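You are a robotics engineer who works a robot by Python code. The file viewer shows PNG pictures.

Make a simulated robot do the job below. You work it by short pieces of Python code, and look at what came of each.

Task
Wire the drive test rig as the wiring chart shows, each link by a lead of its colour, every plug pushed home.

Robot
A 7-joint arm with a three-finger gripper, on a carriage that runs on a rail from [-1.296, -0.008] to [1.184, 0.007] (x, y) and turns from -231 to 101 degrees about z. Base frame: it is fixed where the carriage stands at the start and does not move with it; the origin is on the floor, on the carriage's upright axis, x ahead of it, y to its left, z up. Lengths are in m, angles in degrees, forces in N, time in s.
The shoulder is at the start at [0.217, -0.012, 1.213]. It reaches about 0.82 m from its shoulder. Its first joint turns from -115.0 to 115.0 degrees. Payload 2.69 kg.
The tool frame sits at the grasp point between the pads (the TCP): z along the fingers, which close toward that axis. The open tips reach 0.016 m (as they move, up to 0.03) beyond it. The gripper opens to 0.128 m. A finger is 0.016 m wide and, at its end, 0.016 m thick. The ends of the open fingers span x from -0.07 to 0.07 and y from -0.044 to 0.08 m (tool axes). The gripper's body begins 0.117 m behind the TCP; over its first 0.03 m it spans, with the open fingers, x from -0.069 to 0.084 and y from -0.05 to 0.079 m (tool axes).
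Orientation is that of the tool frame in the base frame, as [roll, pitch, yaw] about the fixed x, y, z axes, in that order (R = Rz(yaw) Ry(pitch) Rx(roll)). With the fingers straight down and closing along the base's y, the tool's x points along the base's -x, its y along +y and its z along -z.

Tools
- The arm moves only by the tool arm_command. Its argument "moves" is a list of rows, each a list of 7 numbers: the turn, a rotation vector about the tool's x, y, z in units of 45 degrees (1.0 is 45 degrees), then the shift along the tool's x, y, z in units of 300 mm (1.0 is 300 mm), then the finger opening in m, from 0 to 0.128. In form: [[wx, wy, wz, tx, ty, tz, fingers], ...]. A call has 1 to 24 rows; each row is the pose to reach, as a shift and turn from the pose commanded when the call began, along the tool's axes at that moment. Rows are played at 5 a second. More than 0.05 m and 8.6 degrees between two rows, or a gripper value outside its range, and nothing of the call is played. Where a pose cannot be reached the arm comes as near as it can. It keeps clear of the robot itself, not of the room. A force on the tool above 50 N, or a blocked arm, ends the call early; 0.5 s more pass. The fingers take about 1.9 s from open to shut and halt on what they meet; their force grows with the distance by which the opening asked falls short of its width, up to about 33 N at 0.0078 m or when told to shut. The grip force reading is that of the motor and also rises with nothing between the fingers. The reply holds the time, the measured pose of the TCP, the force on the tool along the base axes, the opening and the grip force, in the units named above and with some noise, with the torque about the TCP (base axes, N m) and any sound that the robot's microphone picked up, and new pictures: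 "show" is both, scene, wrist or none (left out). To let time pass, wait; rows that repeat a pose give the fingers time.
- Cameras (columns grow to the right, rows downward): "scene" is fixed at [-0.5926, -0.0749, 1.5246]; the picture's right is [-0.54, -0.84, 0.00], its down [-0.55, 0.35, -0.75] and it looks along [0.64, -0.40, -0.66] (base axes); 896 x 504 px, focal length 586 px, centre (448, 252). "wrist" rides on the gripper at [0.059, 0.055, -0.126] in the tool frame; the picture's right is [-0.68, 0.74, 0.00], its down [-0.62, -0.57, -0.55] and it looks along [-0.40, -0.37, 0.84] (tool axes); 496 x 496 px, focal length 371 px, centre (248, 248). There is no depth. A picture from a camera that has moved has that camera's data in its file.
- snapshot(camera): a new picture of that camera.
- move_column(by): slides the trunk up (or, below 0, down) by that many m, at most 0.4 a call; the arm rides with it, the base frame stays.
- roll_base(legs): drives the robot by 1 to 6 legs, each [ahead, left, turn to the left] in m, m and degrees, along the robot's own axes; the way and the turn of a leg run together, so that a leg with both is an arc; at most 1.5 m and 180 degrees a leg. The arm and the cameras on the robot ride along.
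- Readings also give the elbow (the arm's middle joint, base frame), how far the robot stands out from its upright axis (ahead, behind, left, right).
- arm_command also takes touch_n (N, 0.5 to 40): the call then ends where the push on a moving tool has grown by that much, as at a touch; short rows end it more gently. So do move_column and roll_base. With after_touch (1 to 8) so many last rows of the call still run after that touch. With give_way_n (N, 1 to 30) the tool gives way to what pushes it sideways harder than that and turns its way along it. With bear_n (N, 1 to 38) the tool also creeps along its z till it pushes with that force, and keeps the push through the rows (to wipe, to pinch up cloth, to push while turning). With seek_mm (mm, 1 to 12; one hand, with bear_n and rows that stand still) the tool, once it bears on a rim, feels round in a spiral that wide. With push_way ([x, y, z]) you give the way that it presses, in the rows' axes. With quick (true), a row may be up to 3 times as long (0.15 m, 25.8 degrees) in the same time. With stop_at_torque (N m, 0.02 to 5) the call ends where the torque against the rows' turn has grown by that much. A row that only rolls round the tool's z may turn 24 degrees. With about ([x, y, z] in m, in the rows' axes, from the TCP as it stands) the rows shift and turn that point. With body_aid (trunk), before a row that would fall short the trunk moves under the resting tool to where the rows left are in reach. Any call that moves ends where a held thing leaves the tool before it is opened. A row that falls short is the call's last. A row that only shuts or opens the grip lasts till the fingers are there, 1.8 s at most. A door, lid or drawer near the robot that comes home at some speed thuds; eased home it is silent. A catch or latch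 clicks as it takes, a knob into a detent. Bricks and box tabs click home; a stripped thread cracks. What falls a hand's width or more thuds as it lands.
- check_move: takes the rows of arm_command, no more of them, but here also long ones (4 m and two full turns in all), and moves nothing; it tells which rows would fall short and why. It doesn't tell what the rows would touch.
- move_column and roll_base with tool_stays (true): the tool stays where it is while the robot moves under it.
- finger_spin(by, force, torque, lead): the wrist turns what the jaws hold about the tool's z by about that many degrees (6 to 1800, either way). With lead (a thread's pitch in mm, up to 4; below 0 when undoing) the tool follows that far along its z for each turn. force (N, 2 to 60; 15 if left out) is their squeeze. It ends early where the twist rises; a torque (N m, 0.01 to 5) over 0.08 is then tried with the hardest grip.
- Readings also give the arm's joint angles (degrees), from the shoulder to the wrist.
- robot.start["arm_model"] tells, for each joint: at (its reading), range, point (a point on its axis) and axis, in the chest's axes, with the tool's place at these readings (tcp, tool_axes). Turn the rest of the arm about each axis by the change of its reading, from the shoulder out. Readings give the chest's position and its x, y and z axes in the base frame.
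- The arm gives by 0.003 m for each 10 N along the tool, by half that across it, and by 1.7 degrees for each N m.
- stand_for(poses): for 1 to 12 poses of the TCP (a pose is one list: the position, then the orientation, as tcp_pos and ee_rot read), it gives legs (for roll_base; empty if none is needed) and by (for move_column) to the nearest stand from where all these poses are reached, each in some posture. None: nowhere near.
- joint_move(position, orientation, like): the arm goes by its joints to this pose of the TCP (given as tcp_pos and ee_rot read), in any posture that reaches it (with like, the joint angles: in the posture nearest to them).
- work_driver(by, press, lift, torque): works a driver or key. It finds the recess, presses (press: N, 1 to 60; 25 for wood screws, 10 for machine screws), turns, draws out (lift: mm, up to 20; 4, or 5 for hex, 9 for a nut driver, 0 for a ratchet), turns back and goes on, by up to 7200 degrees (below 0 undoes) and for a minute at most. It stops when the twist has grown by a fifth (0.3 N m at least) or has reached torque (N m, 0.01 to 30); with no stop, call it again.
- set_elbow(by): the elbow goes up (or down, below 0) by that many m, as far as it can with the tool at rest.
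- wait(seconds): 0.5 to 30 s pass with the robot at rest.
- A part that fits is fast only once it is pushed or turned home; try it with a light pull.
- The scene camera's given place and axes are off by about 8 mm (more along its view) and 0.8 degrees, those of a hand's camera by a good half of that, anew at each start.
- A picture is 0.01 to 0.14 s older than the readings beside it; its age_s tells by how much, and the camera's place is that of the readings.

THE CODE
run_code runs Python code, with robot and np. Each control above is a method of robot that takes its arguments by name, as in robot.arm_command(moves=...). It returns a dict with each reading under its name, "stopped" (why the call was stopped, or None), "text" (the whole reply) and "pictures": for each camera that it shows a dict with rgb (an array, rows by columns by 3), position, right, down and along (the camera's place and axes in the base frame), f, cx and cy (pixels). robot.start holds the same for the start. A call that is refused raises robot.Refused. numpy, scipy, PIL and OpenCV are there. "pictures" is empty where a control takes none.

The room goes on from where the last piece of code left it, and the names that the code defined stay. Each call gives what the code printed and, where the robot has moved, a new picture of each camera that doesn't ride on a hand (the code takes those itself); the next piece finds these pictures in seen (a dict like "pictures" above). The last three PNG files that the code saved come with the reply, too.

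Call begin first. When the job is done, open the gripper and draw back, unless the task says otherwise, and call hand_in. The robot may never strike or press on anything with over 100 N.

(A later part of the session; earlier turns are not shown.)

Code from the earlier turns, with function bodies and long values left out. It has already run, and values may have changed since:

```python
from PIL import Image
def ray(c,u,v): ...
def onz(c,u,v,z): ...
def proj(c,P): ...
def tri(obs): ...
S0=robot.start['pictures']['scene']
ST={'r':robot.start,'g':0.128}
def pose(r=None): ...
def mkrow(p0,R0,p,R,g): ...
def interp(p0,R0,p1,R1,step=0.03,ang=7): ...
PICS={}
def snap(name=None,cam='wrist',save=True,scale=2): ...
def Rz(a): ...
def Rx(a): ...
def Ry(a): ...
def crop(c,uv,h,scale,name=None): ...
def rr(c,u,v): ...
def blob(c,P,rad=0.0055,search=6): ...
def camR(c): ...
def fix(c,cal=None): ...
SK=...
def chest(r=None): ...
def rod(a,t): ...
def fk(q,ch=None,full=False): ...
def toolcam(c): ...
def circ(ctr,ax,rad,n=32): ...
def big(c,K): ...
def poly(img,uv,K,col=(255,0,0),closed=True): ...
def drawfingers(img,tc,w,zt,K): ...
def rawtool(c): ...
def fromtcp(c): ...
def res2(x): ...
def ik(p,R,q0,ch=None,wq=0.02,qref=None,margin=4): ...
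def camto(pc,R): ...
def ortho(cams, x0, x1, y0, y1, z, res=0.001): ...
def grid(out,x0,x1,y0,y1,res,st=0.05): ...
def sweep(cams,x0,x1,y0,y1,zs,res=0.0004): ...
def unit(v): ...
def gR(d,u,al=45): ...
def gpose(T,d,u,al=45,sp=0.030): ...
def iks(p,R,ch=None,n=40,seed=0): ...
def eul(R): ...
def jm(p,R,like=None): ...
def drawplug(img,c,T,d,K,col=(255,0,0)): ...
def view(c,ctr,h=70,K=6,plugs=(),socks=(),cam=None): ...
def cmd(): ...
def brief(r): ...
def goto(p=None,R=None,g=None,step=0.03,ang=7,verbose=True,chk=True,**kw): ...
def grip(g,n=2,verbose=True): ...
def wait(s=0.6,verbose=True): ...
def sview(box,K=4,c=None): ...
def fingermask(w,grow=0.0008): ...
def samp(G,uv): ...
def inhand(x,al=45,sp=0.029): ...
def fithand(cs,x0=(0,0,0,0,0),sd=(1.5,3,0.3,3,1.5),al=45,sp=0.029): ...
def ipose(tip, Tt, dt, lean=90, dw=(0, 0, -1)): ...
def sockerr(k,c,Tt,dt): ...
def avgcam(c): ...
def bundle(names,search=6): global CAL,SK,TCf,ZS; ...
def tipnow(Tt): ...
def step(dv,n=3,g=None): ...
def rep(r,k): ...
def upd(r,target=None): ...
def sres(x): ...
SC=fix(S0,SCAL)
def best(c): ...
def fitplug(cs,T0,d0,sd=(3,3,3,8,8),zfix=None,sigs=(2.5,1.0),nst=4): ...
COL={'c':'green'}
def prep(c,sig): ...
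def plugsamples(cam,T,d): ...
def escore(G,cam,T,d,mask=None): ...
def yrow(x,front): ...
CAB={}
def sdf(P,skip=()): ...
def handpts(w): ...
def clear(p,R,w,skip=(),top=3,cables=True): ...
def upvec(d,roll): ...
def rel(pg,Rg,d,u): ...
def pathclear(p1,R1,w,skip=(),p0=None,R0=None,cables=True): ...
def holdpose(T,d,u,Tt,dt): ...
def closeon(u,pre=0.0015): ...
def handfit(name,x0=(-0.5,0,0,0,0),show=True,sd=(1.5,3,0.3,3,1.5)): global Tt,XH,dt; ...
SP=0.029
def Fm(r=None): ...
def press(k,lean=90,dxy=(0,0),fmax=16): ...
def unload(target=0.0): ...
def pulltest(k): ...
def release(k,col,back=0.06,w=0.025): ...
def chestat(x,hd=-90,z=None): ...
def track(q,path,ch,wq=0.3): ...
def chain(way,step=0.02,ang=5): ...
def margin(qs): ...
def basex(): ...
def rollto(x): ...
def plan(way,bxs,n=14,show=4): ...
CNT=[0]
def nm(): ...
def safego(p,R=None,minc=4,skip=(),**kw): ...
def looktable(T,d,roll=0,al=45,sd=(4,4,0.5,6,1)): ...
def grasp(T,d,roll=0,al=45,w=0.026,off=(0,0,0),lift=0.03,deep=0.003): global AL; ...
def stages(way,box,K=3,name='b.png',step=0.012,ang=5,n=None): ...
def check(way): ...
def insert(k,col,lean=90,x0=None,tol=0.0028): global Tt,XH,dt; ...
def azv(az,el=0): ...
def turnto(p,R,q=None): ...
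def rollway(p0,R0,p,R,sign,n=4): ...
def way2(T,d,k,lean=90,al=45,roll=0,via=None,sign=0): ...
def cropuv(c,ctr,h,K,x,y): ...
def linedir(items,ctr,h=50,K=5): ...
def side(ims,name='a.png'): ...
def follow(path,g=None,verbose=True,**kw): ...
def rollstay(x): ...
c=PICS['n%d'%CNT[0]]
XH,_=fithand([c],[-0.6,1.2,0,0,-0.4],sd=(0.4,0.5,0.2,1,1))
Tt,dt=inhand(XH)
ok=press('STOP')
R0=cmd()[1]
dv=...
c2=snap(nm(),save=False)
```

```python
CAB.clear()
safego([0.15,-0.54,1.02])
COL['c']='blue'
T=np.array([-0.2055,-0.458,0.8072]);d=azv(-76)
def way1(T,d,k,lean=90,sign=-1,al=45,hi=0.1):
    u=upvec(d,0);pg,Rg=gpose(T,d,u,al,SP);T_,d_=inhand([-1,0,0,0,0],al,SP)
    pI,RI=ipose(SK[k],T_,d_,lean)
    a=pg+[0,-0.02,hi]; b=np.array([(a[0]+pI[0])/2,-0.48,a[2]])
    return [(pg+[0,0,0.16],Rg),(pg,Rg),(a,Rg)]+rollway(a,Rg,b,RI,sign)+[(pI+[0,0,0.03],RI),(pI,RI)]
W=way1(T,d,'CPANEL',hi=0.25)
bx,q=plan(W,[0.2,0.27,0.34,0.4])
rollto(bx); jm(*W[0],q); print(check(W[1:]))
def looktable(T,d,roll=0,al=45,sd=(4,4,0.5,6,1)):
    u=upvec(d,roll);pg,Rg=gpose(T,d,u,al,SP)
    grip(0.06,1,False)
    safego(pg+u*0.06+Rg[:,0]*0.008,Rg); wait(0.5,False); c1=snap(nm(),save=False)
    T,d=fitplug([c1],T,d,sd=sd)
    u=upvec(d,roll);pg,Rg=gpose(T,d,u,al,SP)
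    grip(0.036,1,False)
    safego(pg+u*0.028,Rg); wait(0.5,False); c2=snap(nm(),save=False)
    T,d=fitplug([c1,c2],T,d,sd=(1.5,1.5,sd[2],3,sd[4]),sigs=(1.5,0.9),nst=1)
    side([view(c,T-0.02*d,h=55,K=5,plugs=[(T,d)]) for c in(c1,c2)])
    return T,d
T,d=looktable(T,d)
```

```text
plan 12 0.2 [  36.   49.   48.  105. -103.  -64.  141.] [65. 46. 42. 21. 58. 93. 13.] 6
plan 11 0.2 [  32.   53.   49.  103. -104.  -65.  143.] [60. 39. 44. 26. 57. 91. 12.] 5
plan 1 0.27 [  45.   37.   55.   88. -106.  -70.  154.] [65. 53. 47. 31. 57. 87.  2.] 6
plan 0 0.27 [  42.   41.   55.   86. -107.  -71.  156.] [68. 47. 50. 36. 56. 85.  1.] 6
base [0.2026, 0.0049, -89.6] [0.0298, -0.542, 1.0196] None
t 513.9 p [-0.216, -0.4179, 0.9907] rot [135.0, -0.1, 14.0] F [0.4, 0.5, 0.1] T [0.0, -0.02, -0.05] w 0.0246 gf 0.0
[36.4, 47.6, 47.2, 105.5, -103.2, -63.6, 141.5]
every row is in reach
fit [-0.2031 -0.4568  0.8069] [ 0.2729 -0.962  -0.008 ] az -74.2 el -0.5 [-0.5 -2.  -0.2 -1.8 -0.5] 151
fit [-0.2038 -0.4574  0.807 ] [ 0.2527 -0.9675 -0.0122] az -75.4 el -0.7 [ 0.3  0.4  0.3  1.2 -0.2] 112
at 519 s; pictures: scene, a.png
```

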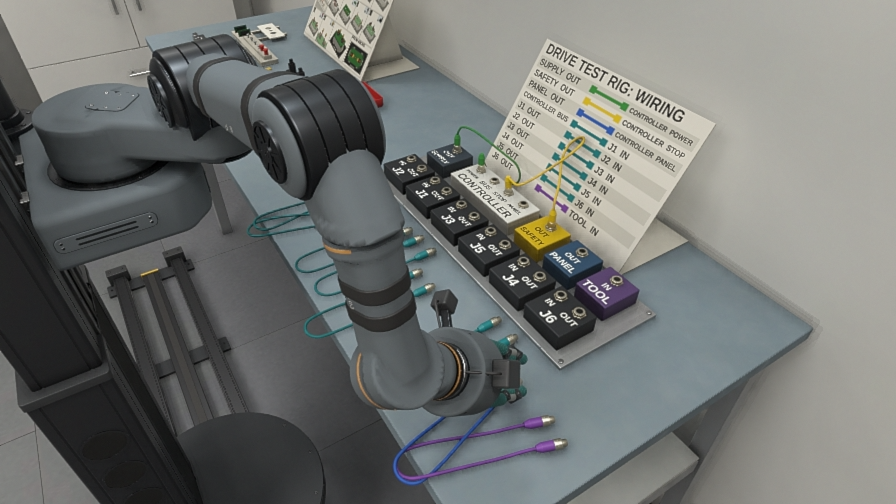

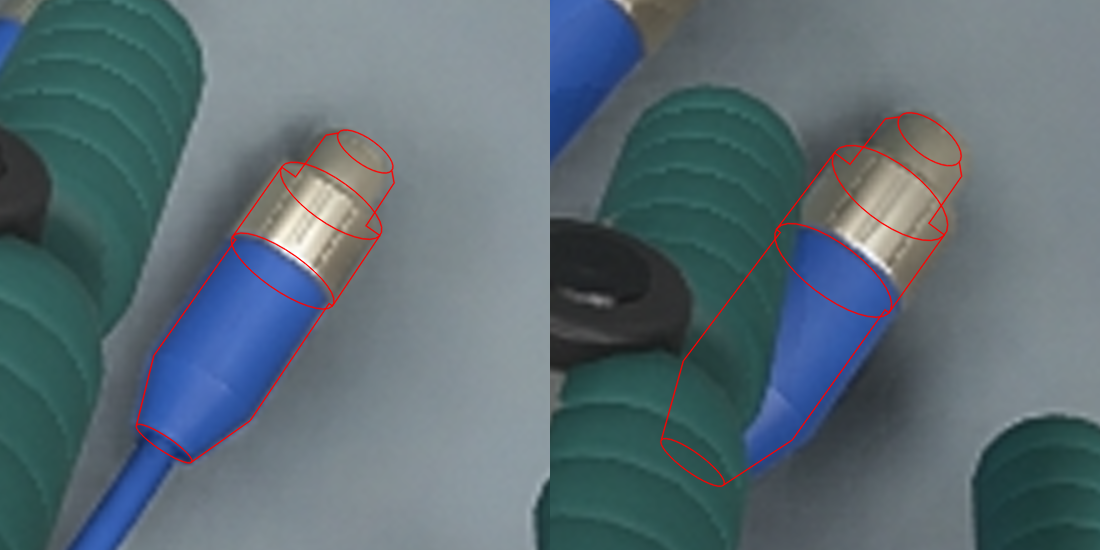

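```python
T=T+[-0.0005,0,0]; d=unit([d[0],d[1],0])
grasp(T,d)
v=handfit(nm()); v.save('a.png')
p0,R0=cmd()
stages([(p0+[0,-0.02,0.06],R0),(p0+[0.01,-0.03,0.14],R0),(p0+[0.03,-0.03,0.23],R0)],(370,200,670,504),K=2)
```

```text
touch: stopped in row 4: the force on the tool changed by as much a [-0.2149, -0.4185, 0.8324]
t 529.8 p [-0.2135, -0.4179, 0.8309] rot [134.7, 0.0, 14.6] F [0.4, -0.13, 2.56] T [-0.05, -0.02, -0.02] w 0.0171 gf 26.1
rel [ 4.   0.6 -0. ] [ 1.7  0.4 -0.5] [0.2 0.1 1. ]
inhand [-0.53  0.03 -0.03 -1.31 -0.34] 114 w 0.0171
at 541 s; pictures: scene, a.png, b.png
```

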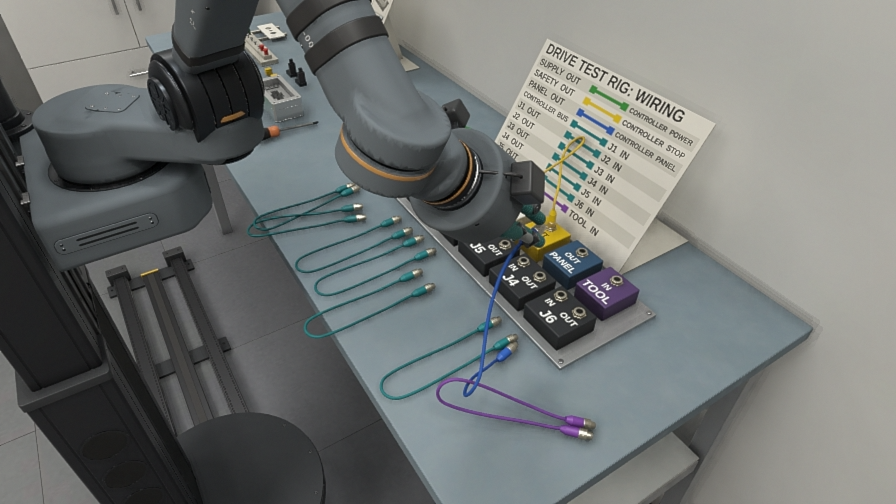

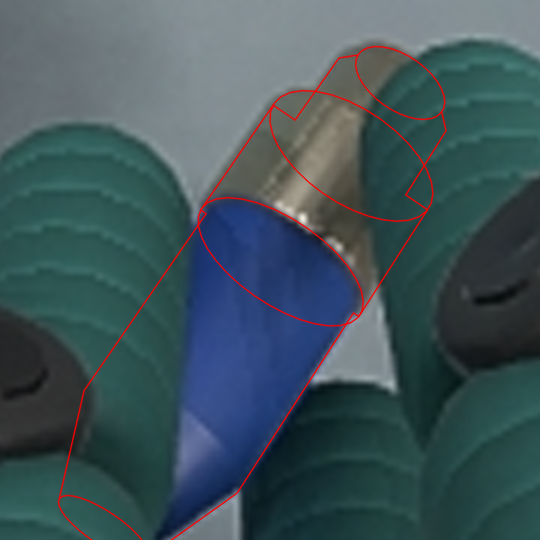

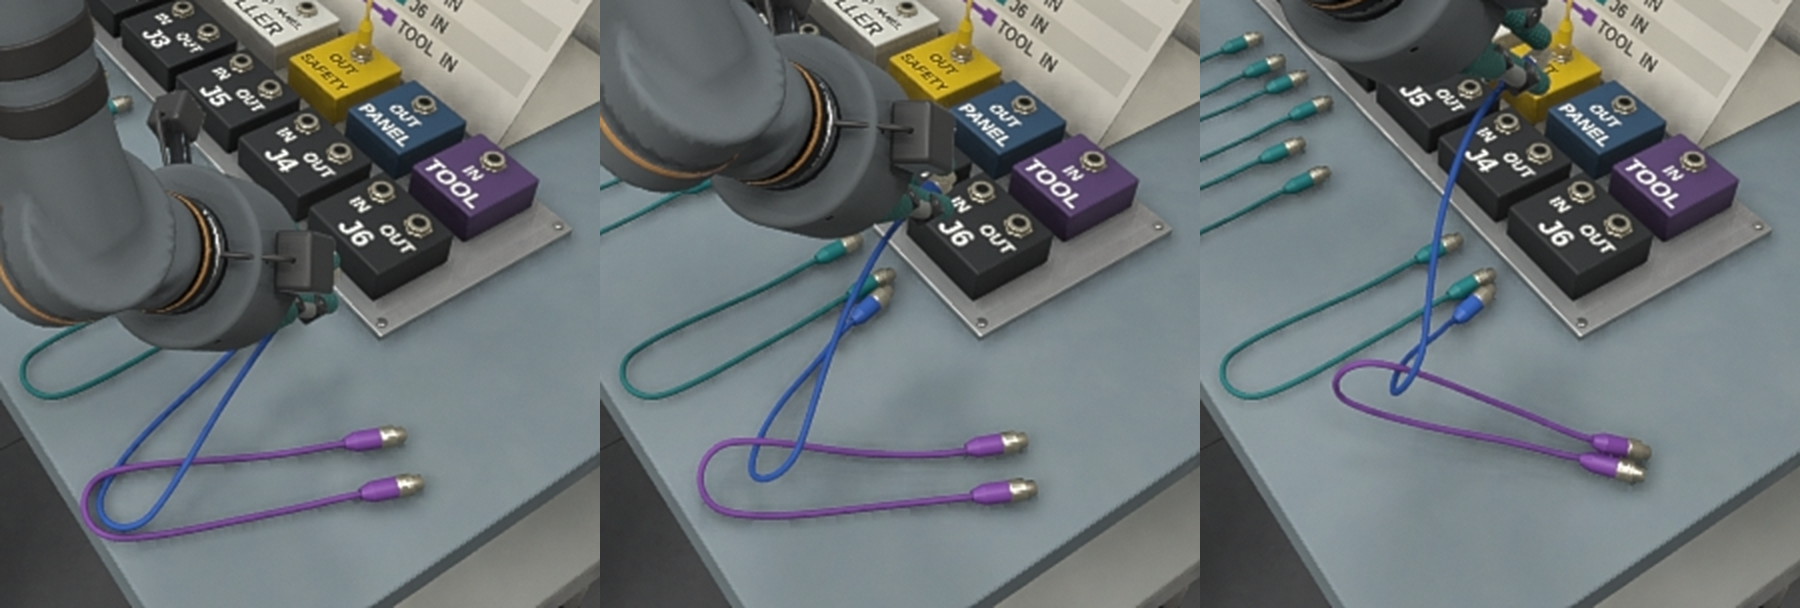

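```python
s=snap(nm(),'scene',save=False)
side([sview((420,330,540,440),8,s),sview((385,410,505,504),8,S0)])
Image.fromarray(PICS['l4']['rgb']).crop((60,170,260,340)).resize((1200,1020),Image.LANCZOS).save('b.png')
print(onz(SC,596,425,0.807),onz(SC,594,438,0.807))
```

```text
[-0.3204 -0.4998  0.807 ] [-0.334  -0.4834  0.807 ]
at 543 s; pictures: a.png, b.png
```

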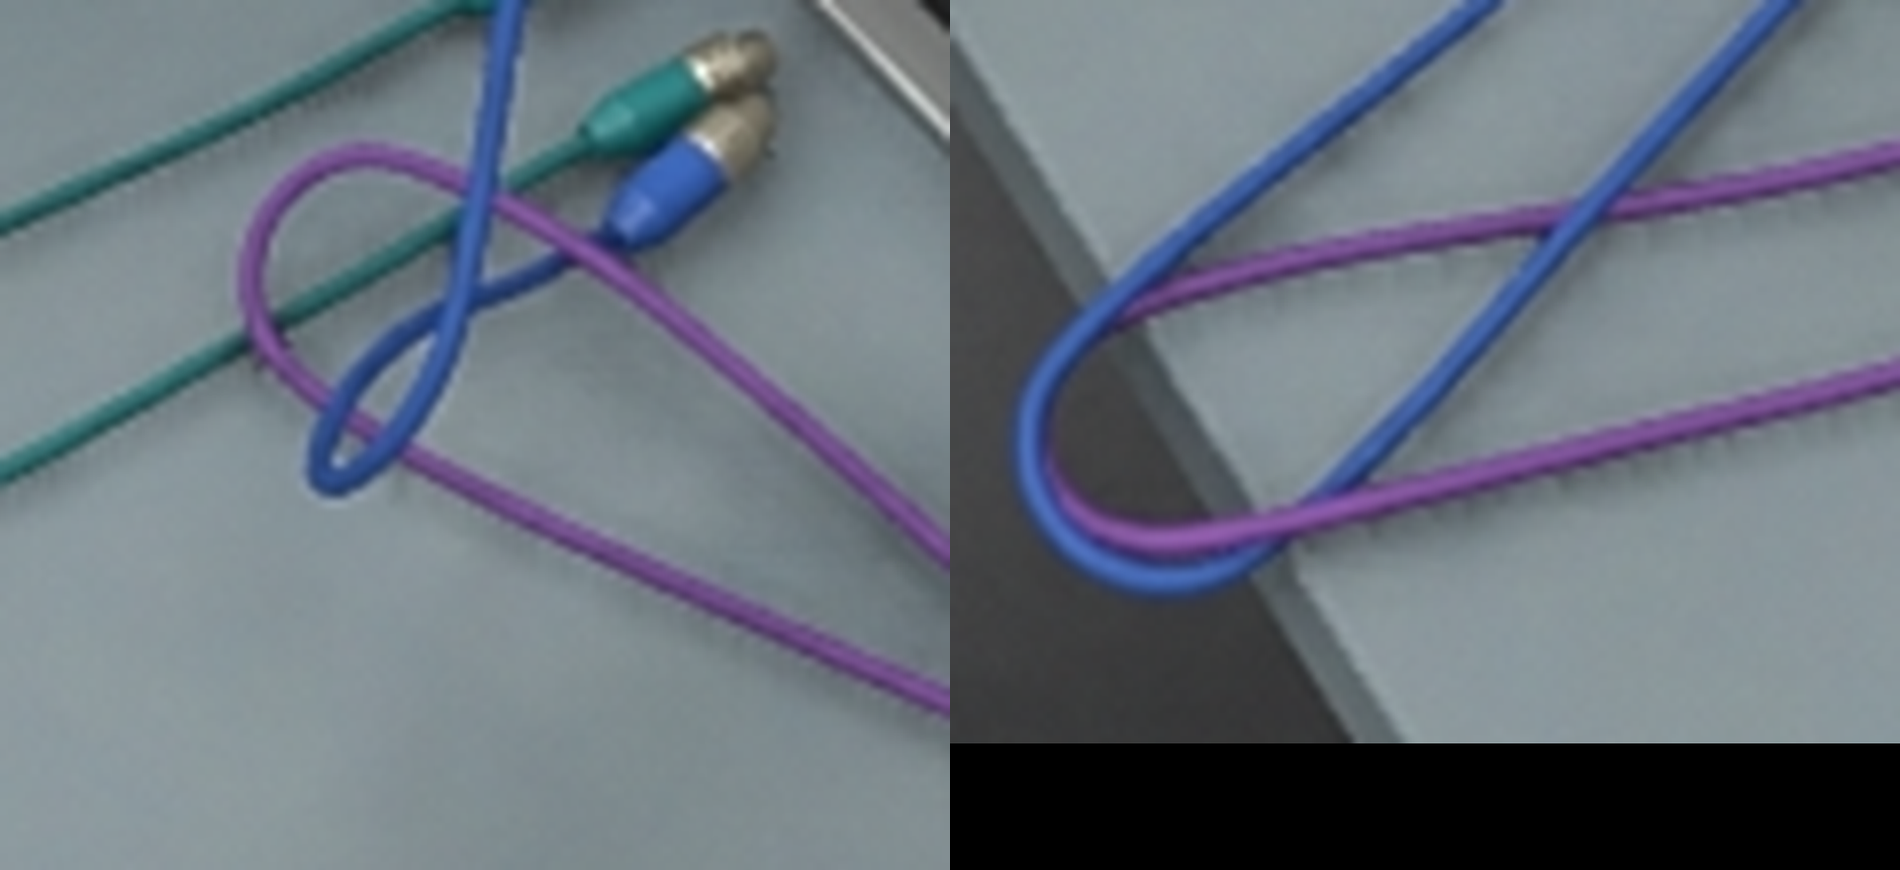

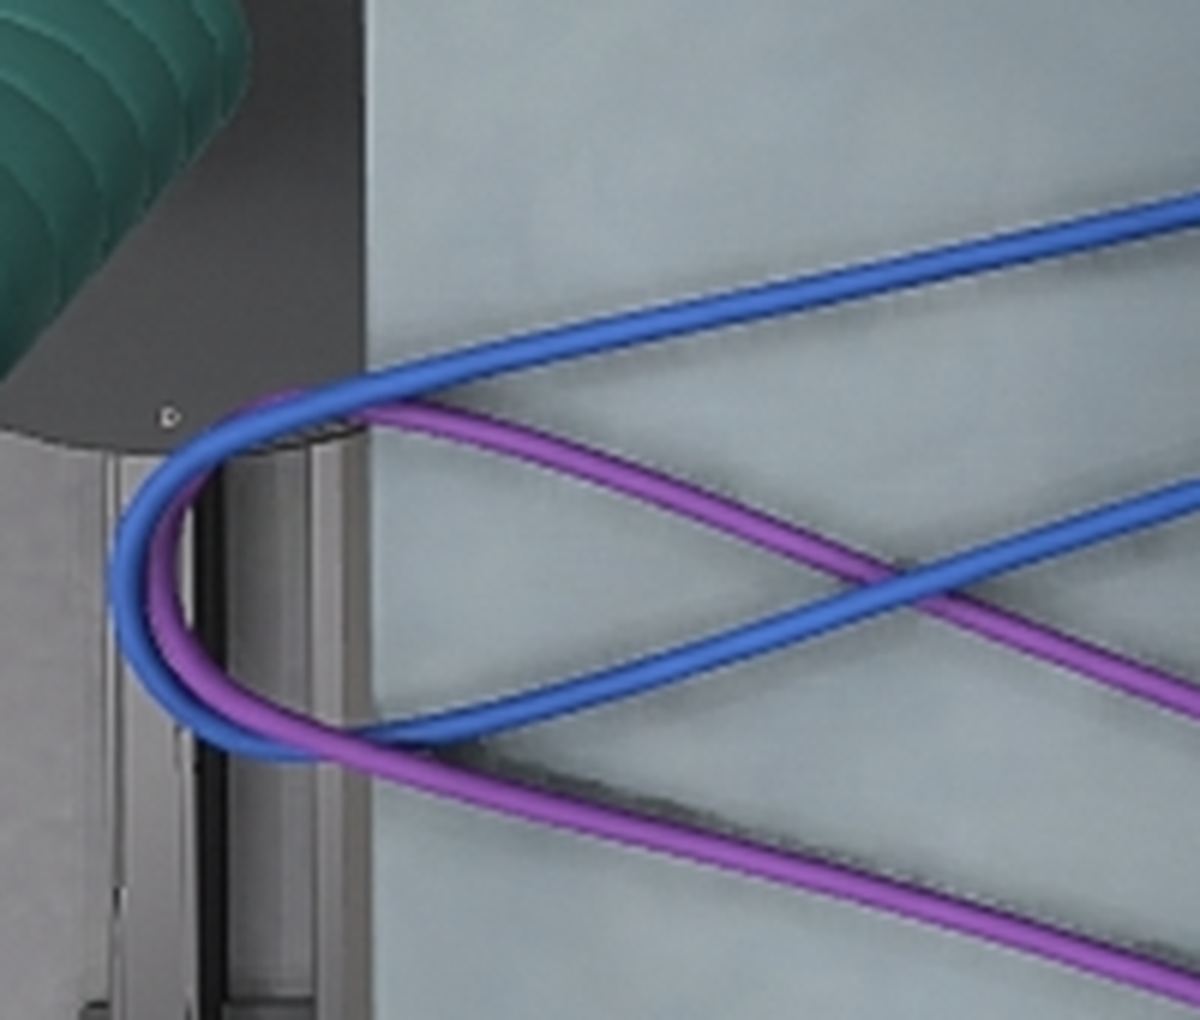

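```python
p0,R0=cmd(); print(ST['r']['joint angles'],ST['r']['trunk travel left (down, up)'])
stages([(p0+[0.0,0,0.04],R0),(p0+[0.0,0,0.08],R0),(p0+[0.0,0,0.12],R0)],(370,170,670,474),K=2,step=0.008)
```

```text
[37.7, 40.2, 28.7, 111.6, -105.0, -68.3, 157.3] [-0.828, 0.162]
Traceback (most recent call last):
  File "code77", line 3, in <module>
    stages([(p0+[0.0,0,0.04],R0),(p0+[0.0,0,0.08],R0),(p0+[0.0,0,0.12],R0)],(370,170,670,474),K=2,step=0.008)
    ~~~~~~^^^^^^^^^^^^^^^^^^^^^^^^^^^^^^^^^^^^^^^^^^^^^^^^^^^^^^^^^^^^^^^^^^^^^^^^^^^^^^^^^^^^^^^^^^^^^^^^^^^
  File "code52", line 5, in stages
    if not t.startswith('every'): raise RuntimeError(t)
                                  ^^^^^^^^^^^^^^^^^^^^^
RuntimeError: would fall short: row 2, 3 (row 2: joint 7 at its end (1 is at the shoulder); short by 0.013 m and 0.0 degrees; another posture of the arm reaches the last pose; with body_aid the robot looks for a place from which the rows are in reach)
at 545 s; pictures: scene
```

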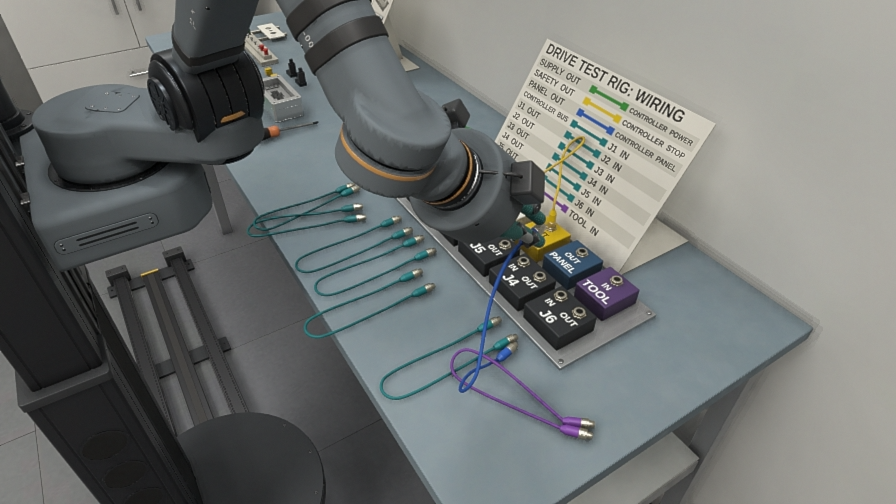

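```python
def column(by,**kw):
    r=upd(robot.move_column(by=float(by),**kw)); print('col',r['tcp_pos'],r['trunk travel left (down, up)'],r['stopped']); return r
ss=[]
for i in range(2):
    column(0.055); wait(1.0,False); ss.append(sview((370,170,670,474),3))
side(ss,'b.png')
```

```text
col [-0.1834, -0.4477, 1.1442] [-0.883, 0.107] None
col [-0.1843, -0.4489, 1.1998] [-0.938, 0.052] None
at 552 s; pictures: scene, b.png
```

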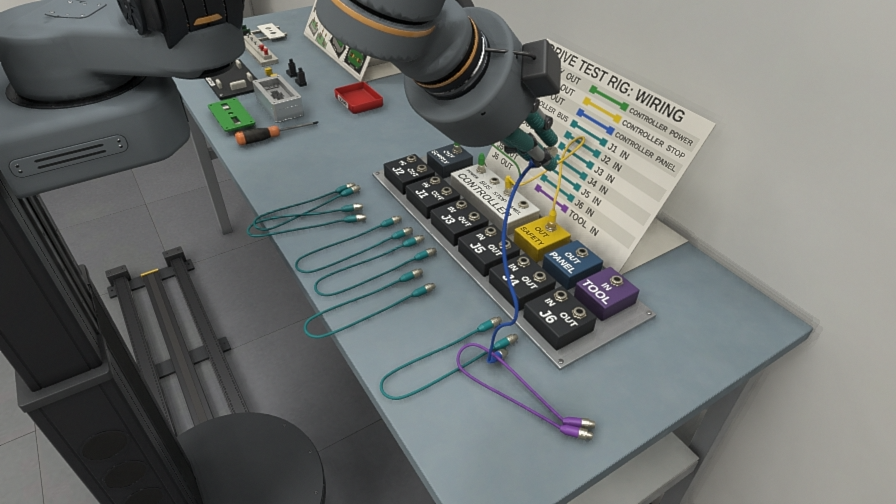

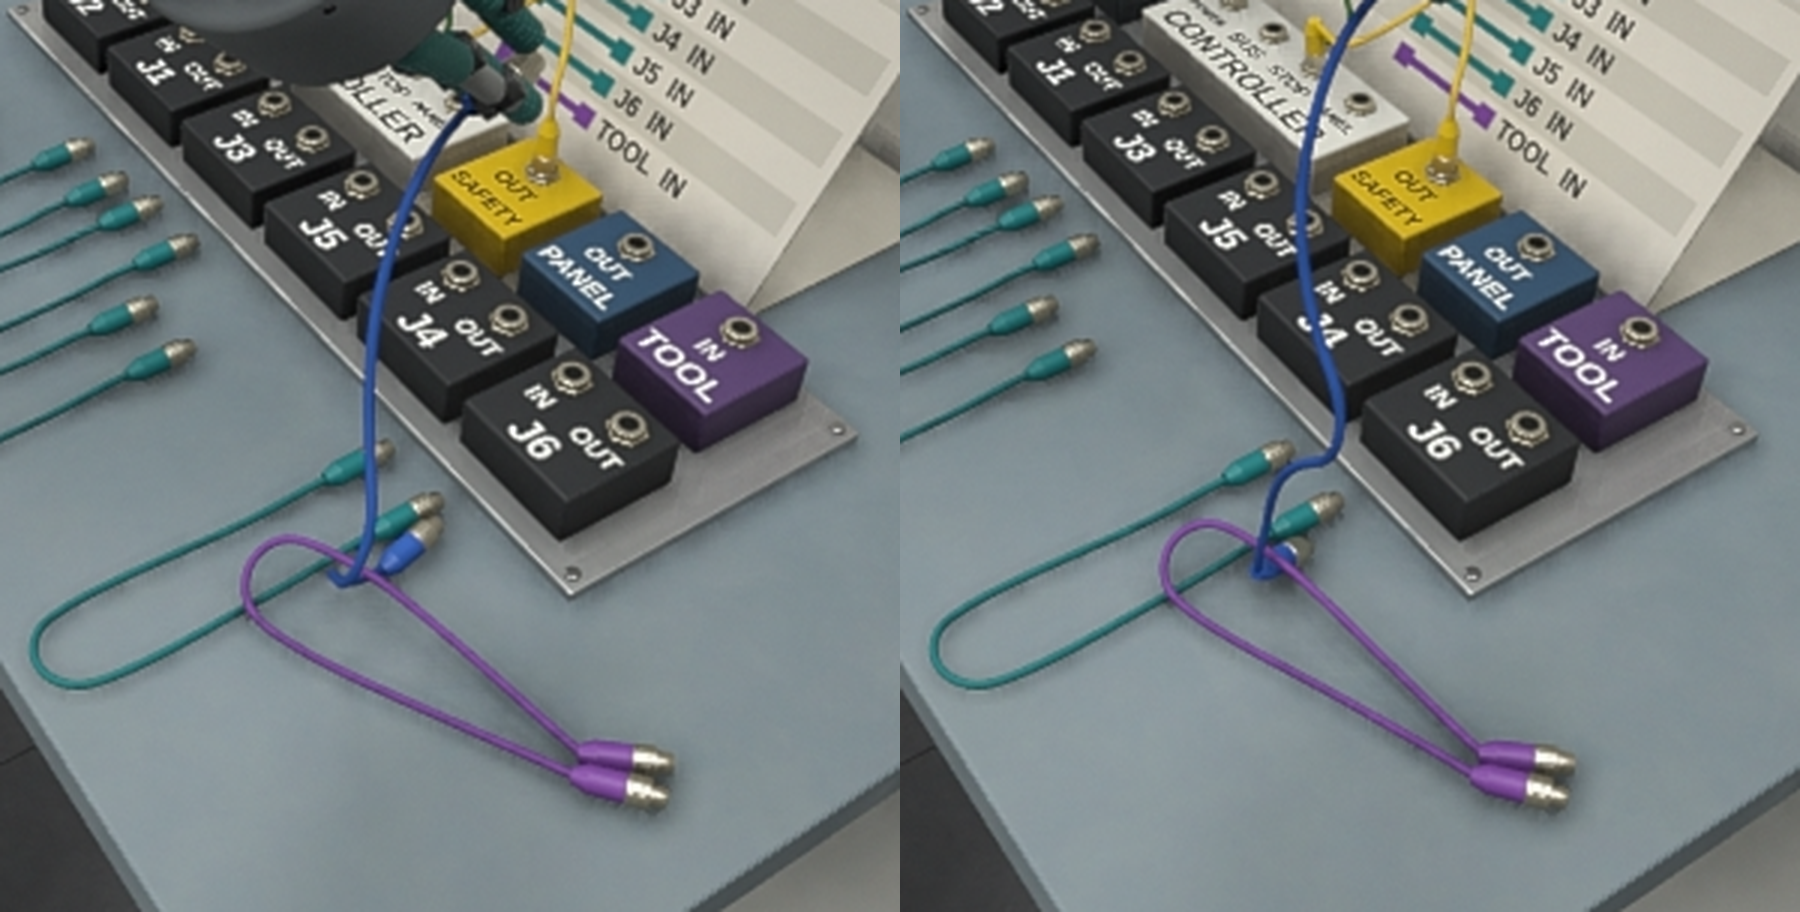

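```python
column(0.045); wait(1.0,False)
s1=sview((420,270,620,450),5)
c=snap(nm(),save=False)
side([s1,Image.fromarray(big(c,2))],'b.png')
```

```text
col [-0.1844, -0.4493, 1.2451] [-0.983, 0.007] None
at 557 s; pictures: scene, b.png
```

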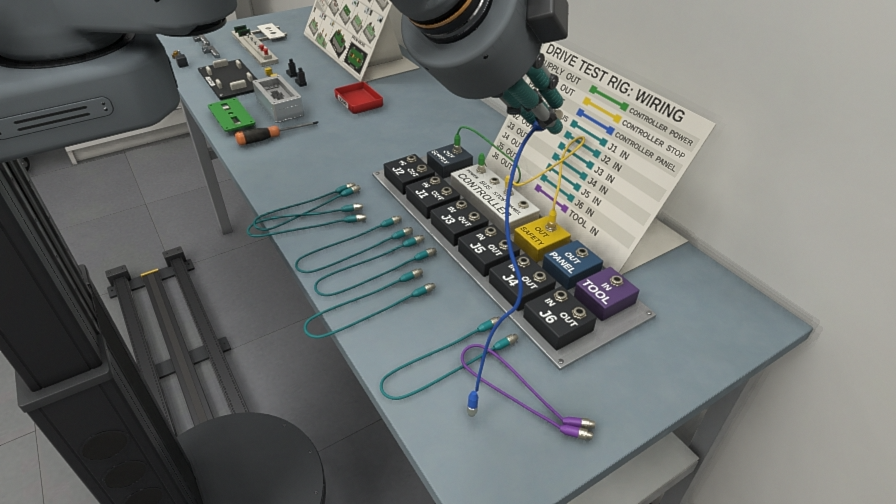

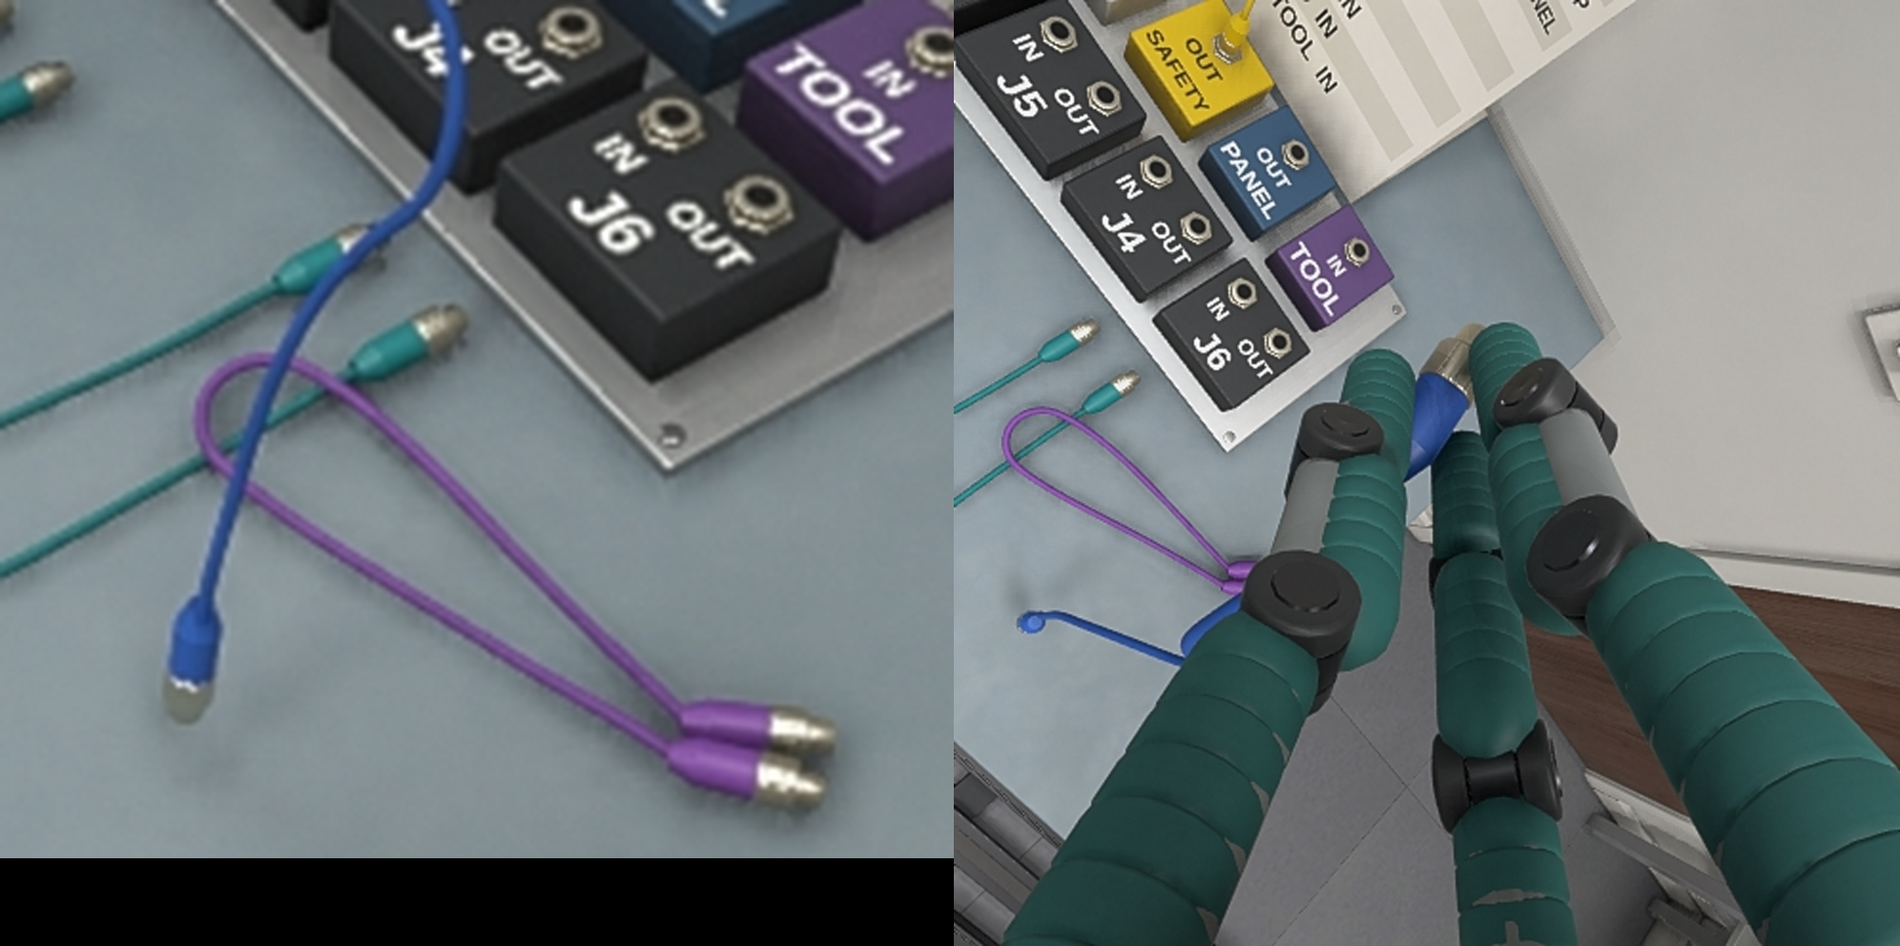

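```python
p0,R0=cmd()
pI,RI=ipose(SK['CPANEL']+[0,0,0.02],Tt,dt,90)
a=p0+[0.0,0,0.02];Ra=R0@Rz(-25)
W=[(a,Ra)]+rollway(a,Ra,[0.0,-0.44,1.24],RI,-1,n=3)
stages(W,(330,0,680,450),K=1,step=0.008,ang=3)
wait(2,False)
s1=sview((330,0,680,450),2);c=snap(nm(),save=False)
side([s1,Image.fromarray(big(c,2))],'a.png'); print(ST['r']['joint angles'])
```

```text
[-6.1, 88.0, 8.5, 143.4, -96.0, -54.4, -36.5]
at 579 s; pictures: scene, b.png, a.png
```

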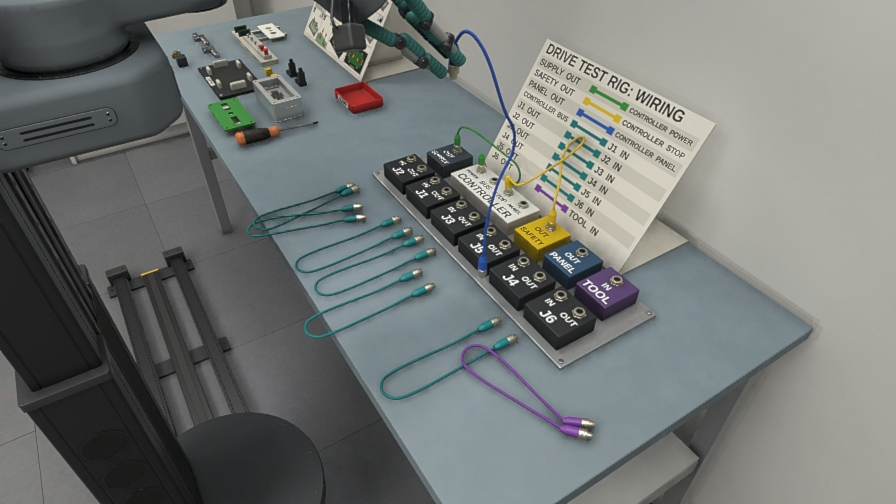

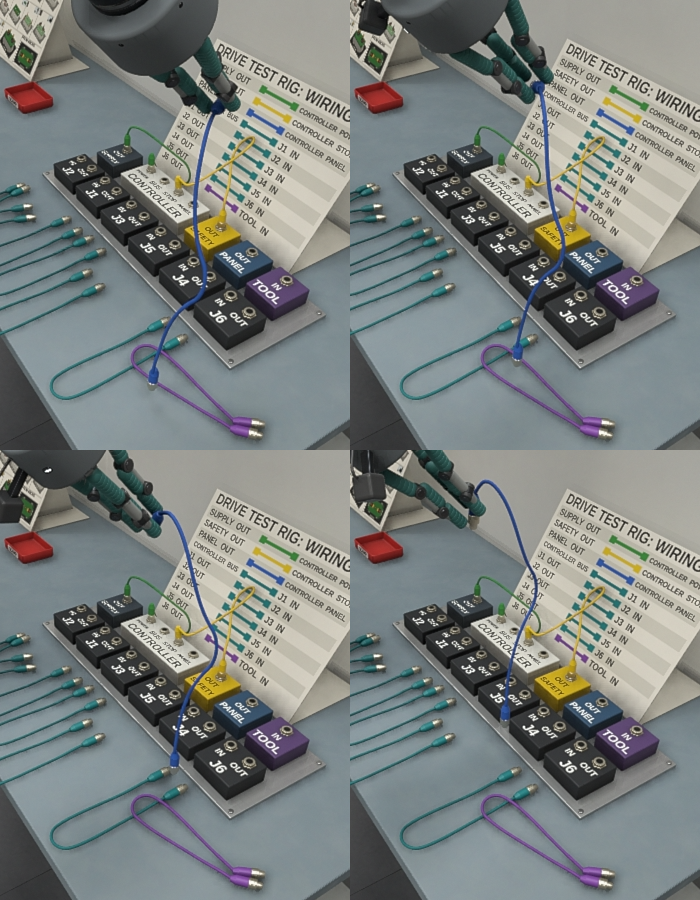

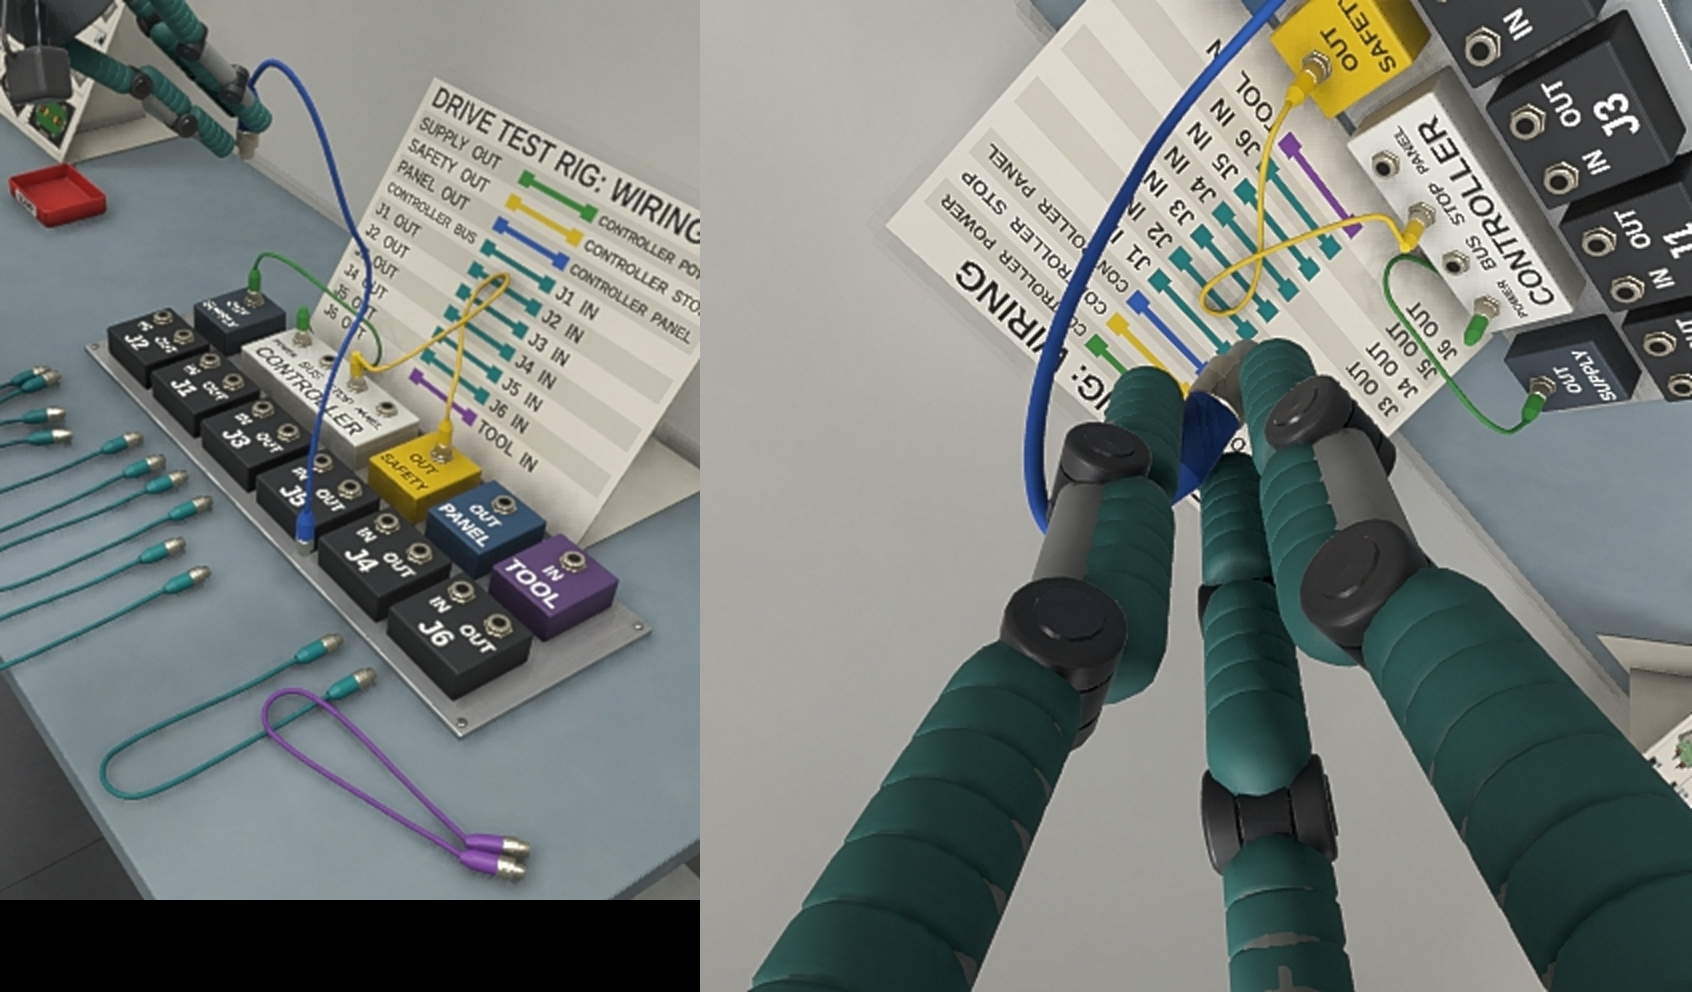

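```python
o,dr=ray(SC,482.5,276); 
for y in(-0.44,-0.466,-0.49): print(o+dr*(y-o[1])/dr[1])
rollstay(0.36)
wait(2,False)
stages([([0.025,-0.375,1.22],RI),([0.025,-0.375,1.19],RI)],(330,0,680,450),K=2,step=0.006)
print(ST['r']['joint angles'])
```

```text
[-0.1169 -0.44    0.958 ]
[-0.0827 -0.466   0.918 ]
[-0.0512 -0.49    0.881 ]
base [0.3645, 0.0012, -89.8] [0.0001, -0.438, 1.241] [12.8, 71.1, 24.7, 115.6, -104.0, -61.6, -21.2] None
[13.0, 82.7, 29.3, 125.2, -102.4, -60.4, -40.8]
at 592 s; pictures: scene, b.png
```

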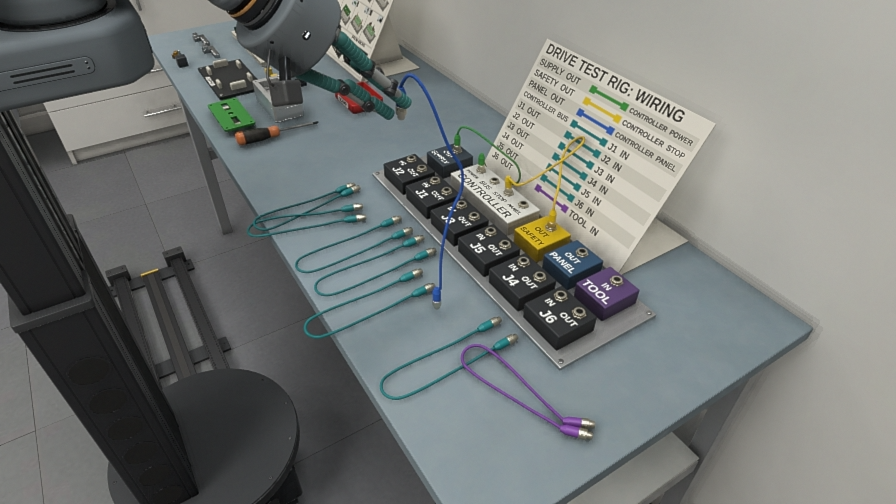

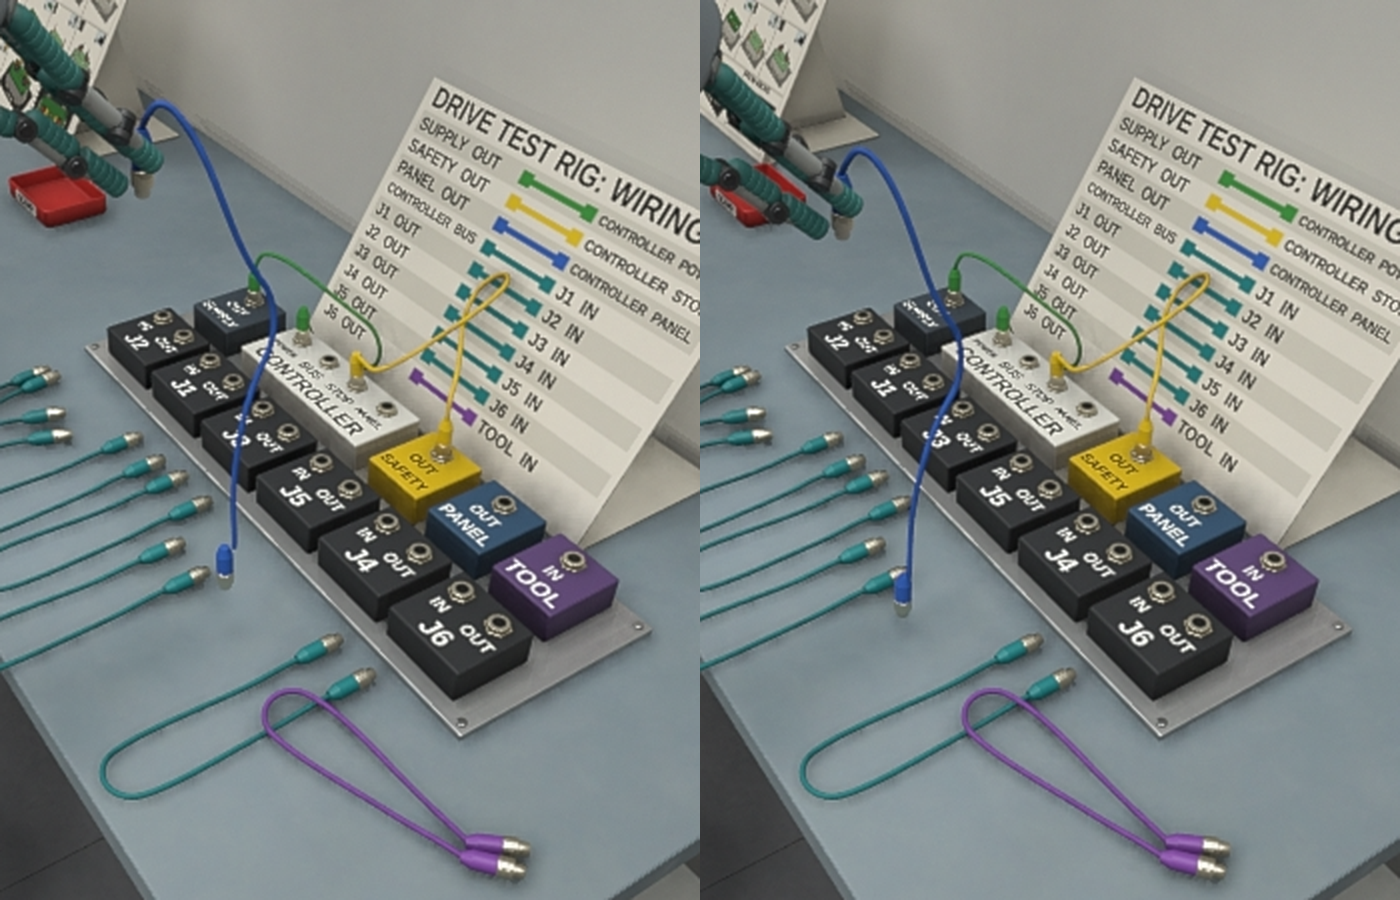

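```python
wait(3,False)
stages([([0.025,-0.375,1.15],RI),([0.025,-0.39,1.125],RI),([0.03,-0.43,1.11],RI),([0.04,-0.49,1.08],RI)],(380,150,600,400),K=2,step=0.006)
print(ST['r']['joint angles'])
```

```text
[-2.0, 77.8, 52.1, 114.6, -77.0, -48.7, -58.3]
at 609 s; pictures: scene, b.png
```

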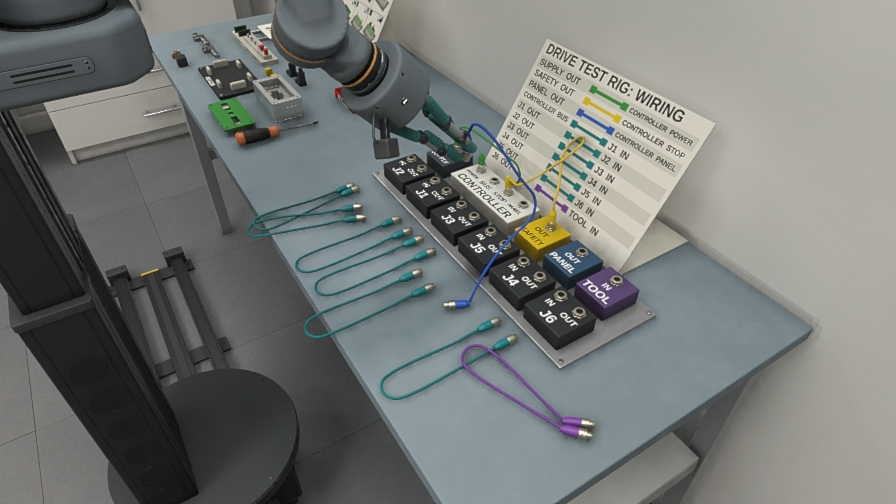

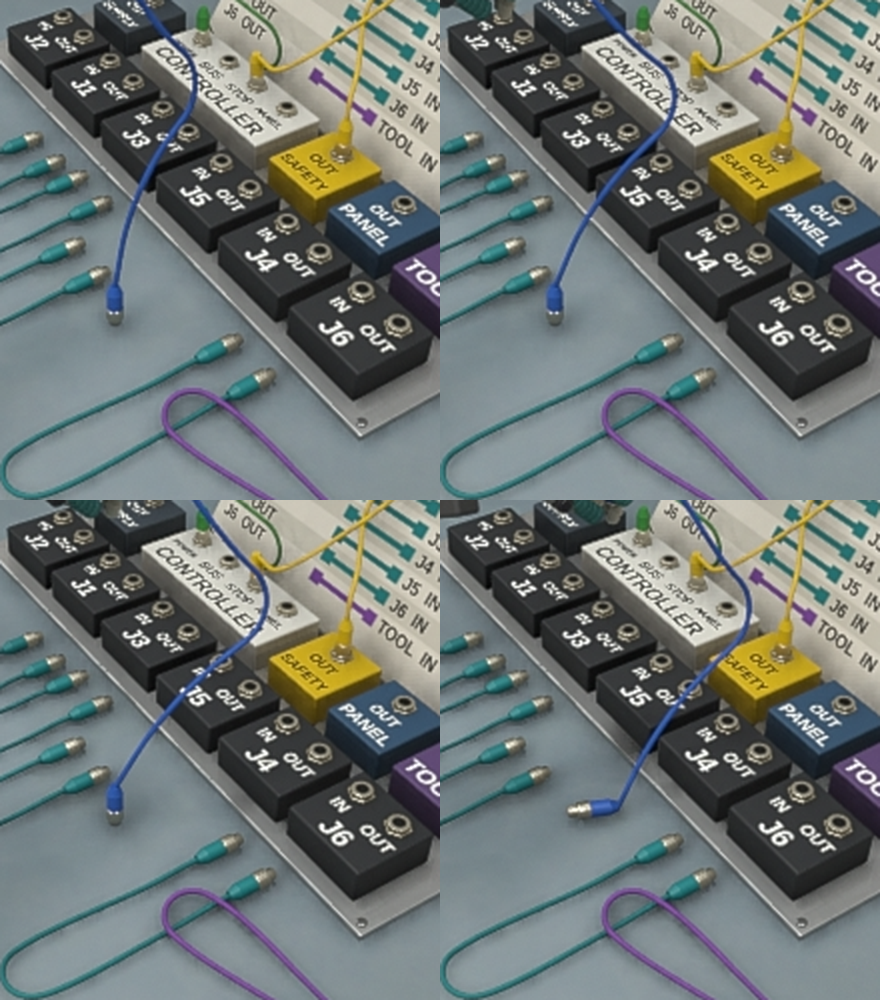

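```python
stages([([0.05,-0.54,1.0],RI),([0.08,-0.61,0.95],RI),(pI+[0,0.015,0.012],RI),(pI,RI)],(400,130,620,380),K=2,step=0.008)
print(ST['r']['joint angles'])
v=handfit(nm(),[XH[0],XH[1],0,0,XH[4]*0.7],sd=(1.2,3,0.3,2,1.5)); c=PICS['n%d'%CNT[0]]
print(sockerr('CPANEL',c,Tt,dt))
side([Image.fromarray(big(c,2)),v])
```

```text
[-8.7, 55.2, 88.5, 75.7, -51.6, -40.1, -59.9]
inhand [-0.84 -0.08  0.04  1.28 -0.11] 113 w 0.0163
(array([ 0.0004, -0.0004,  0.    ]), array([-0.0006,  0.0008,  0.0198]), array([-0.0045,  0.0428, -0.9991]))
at 623 s; pictures: scene, b.png, a.png
```

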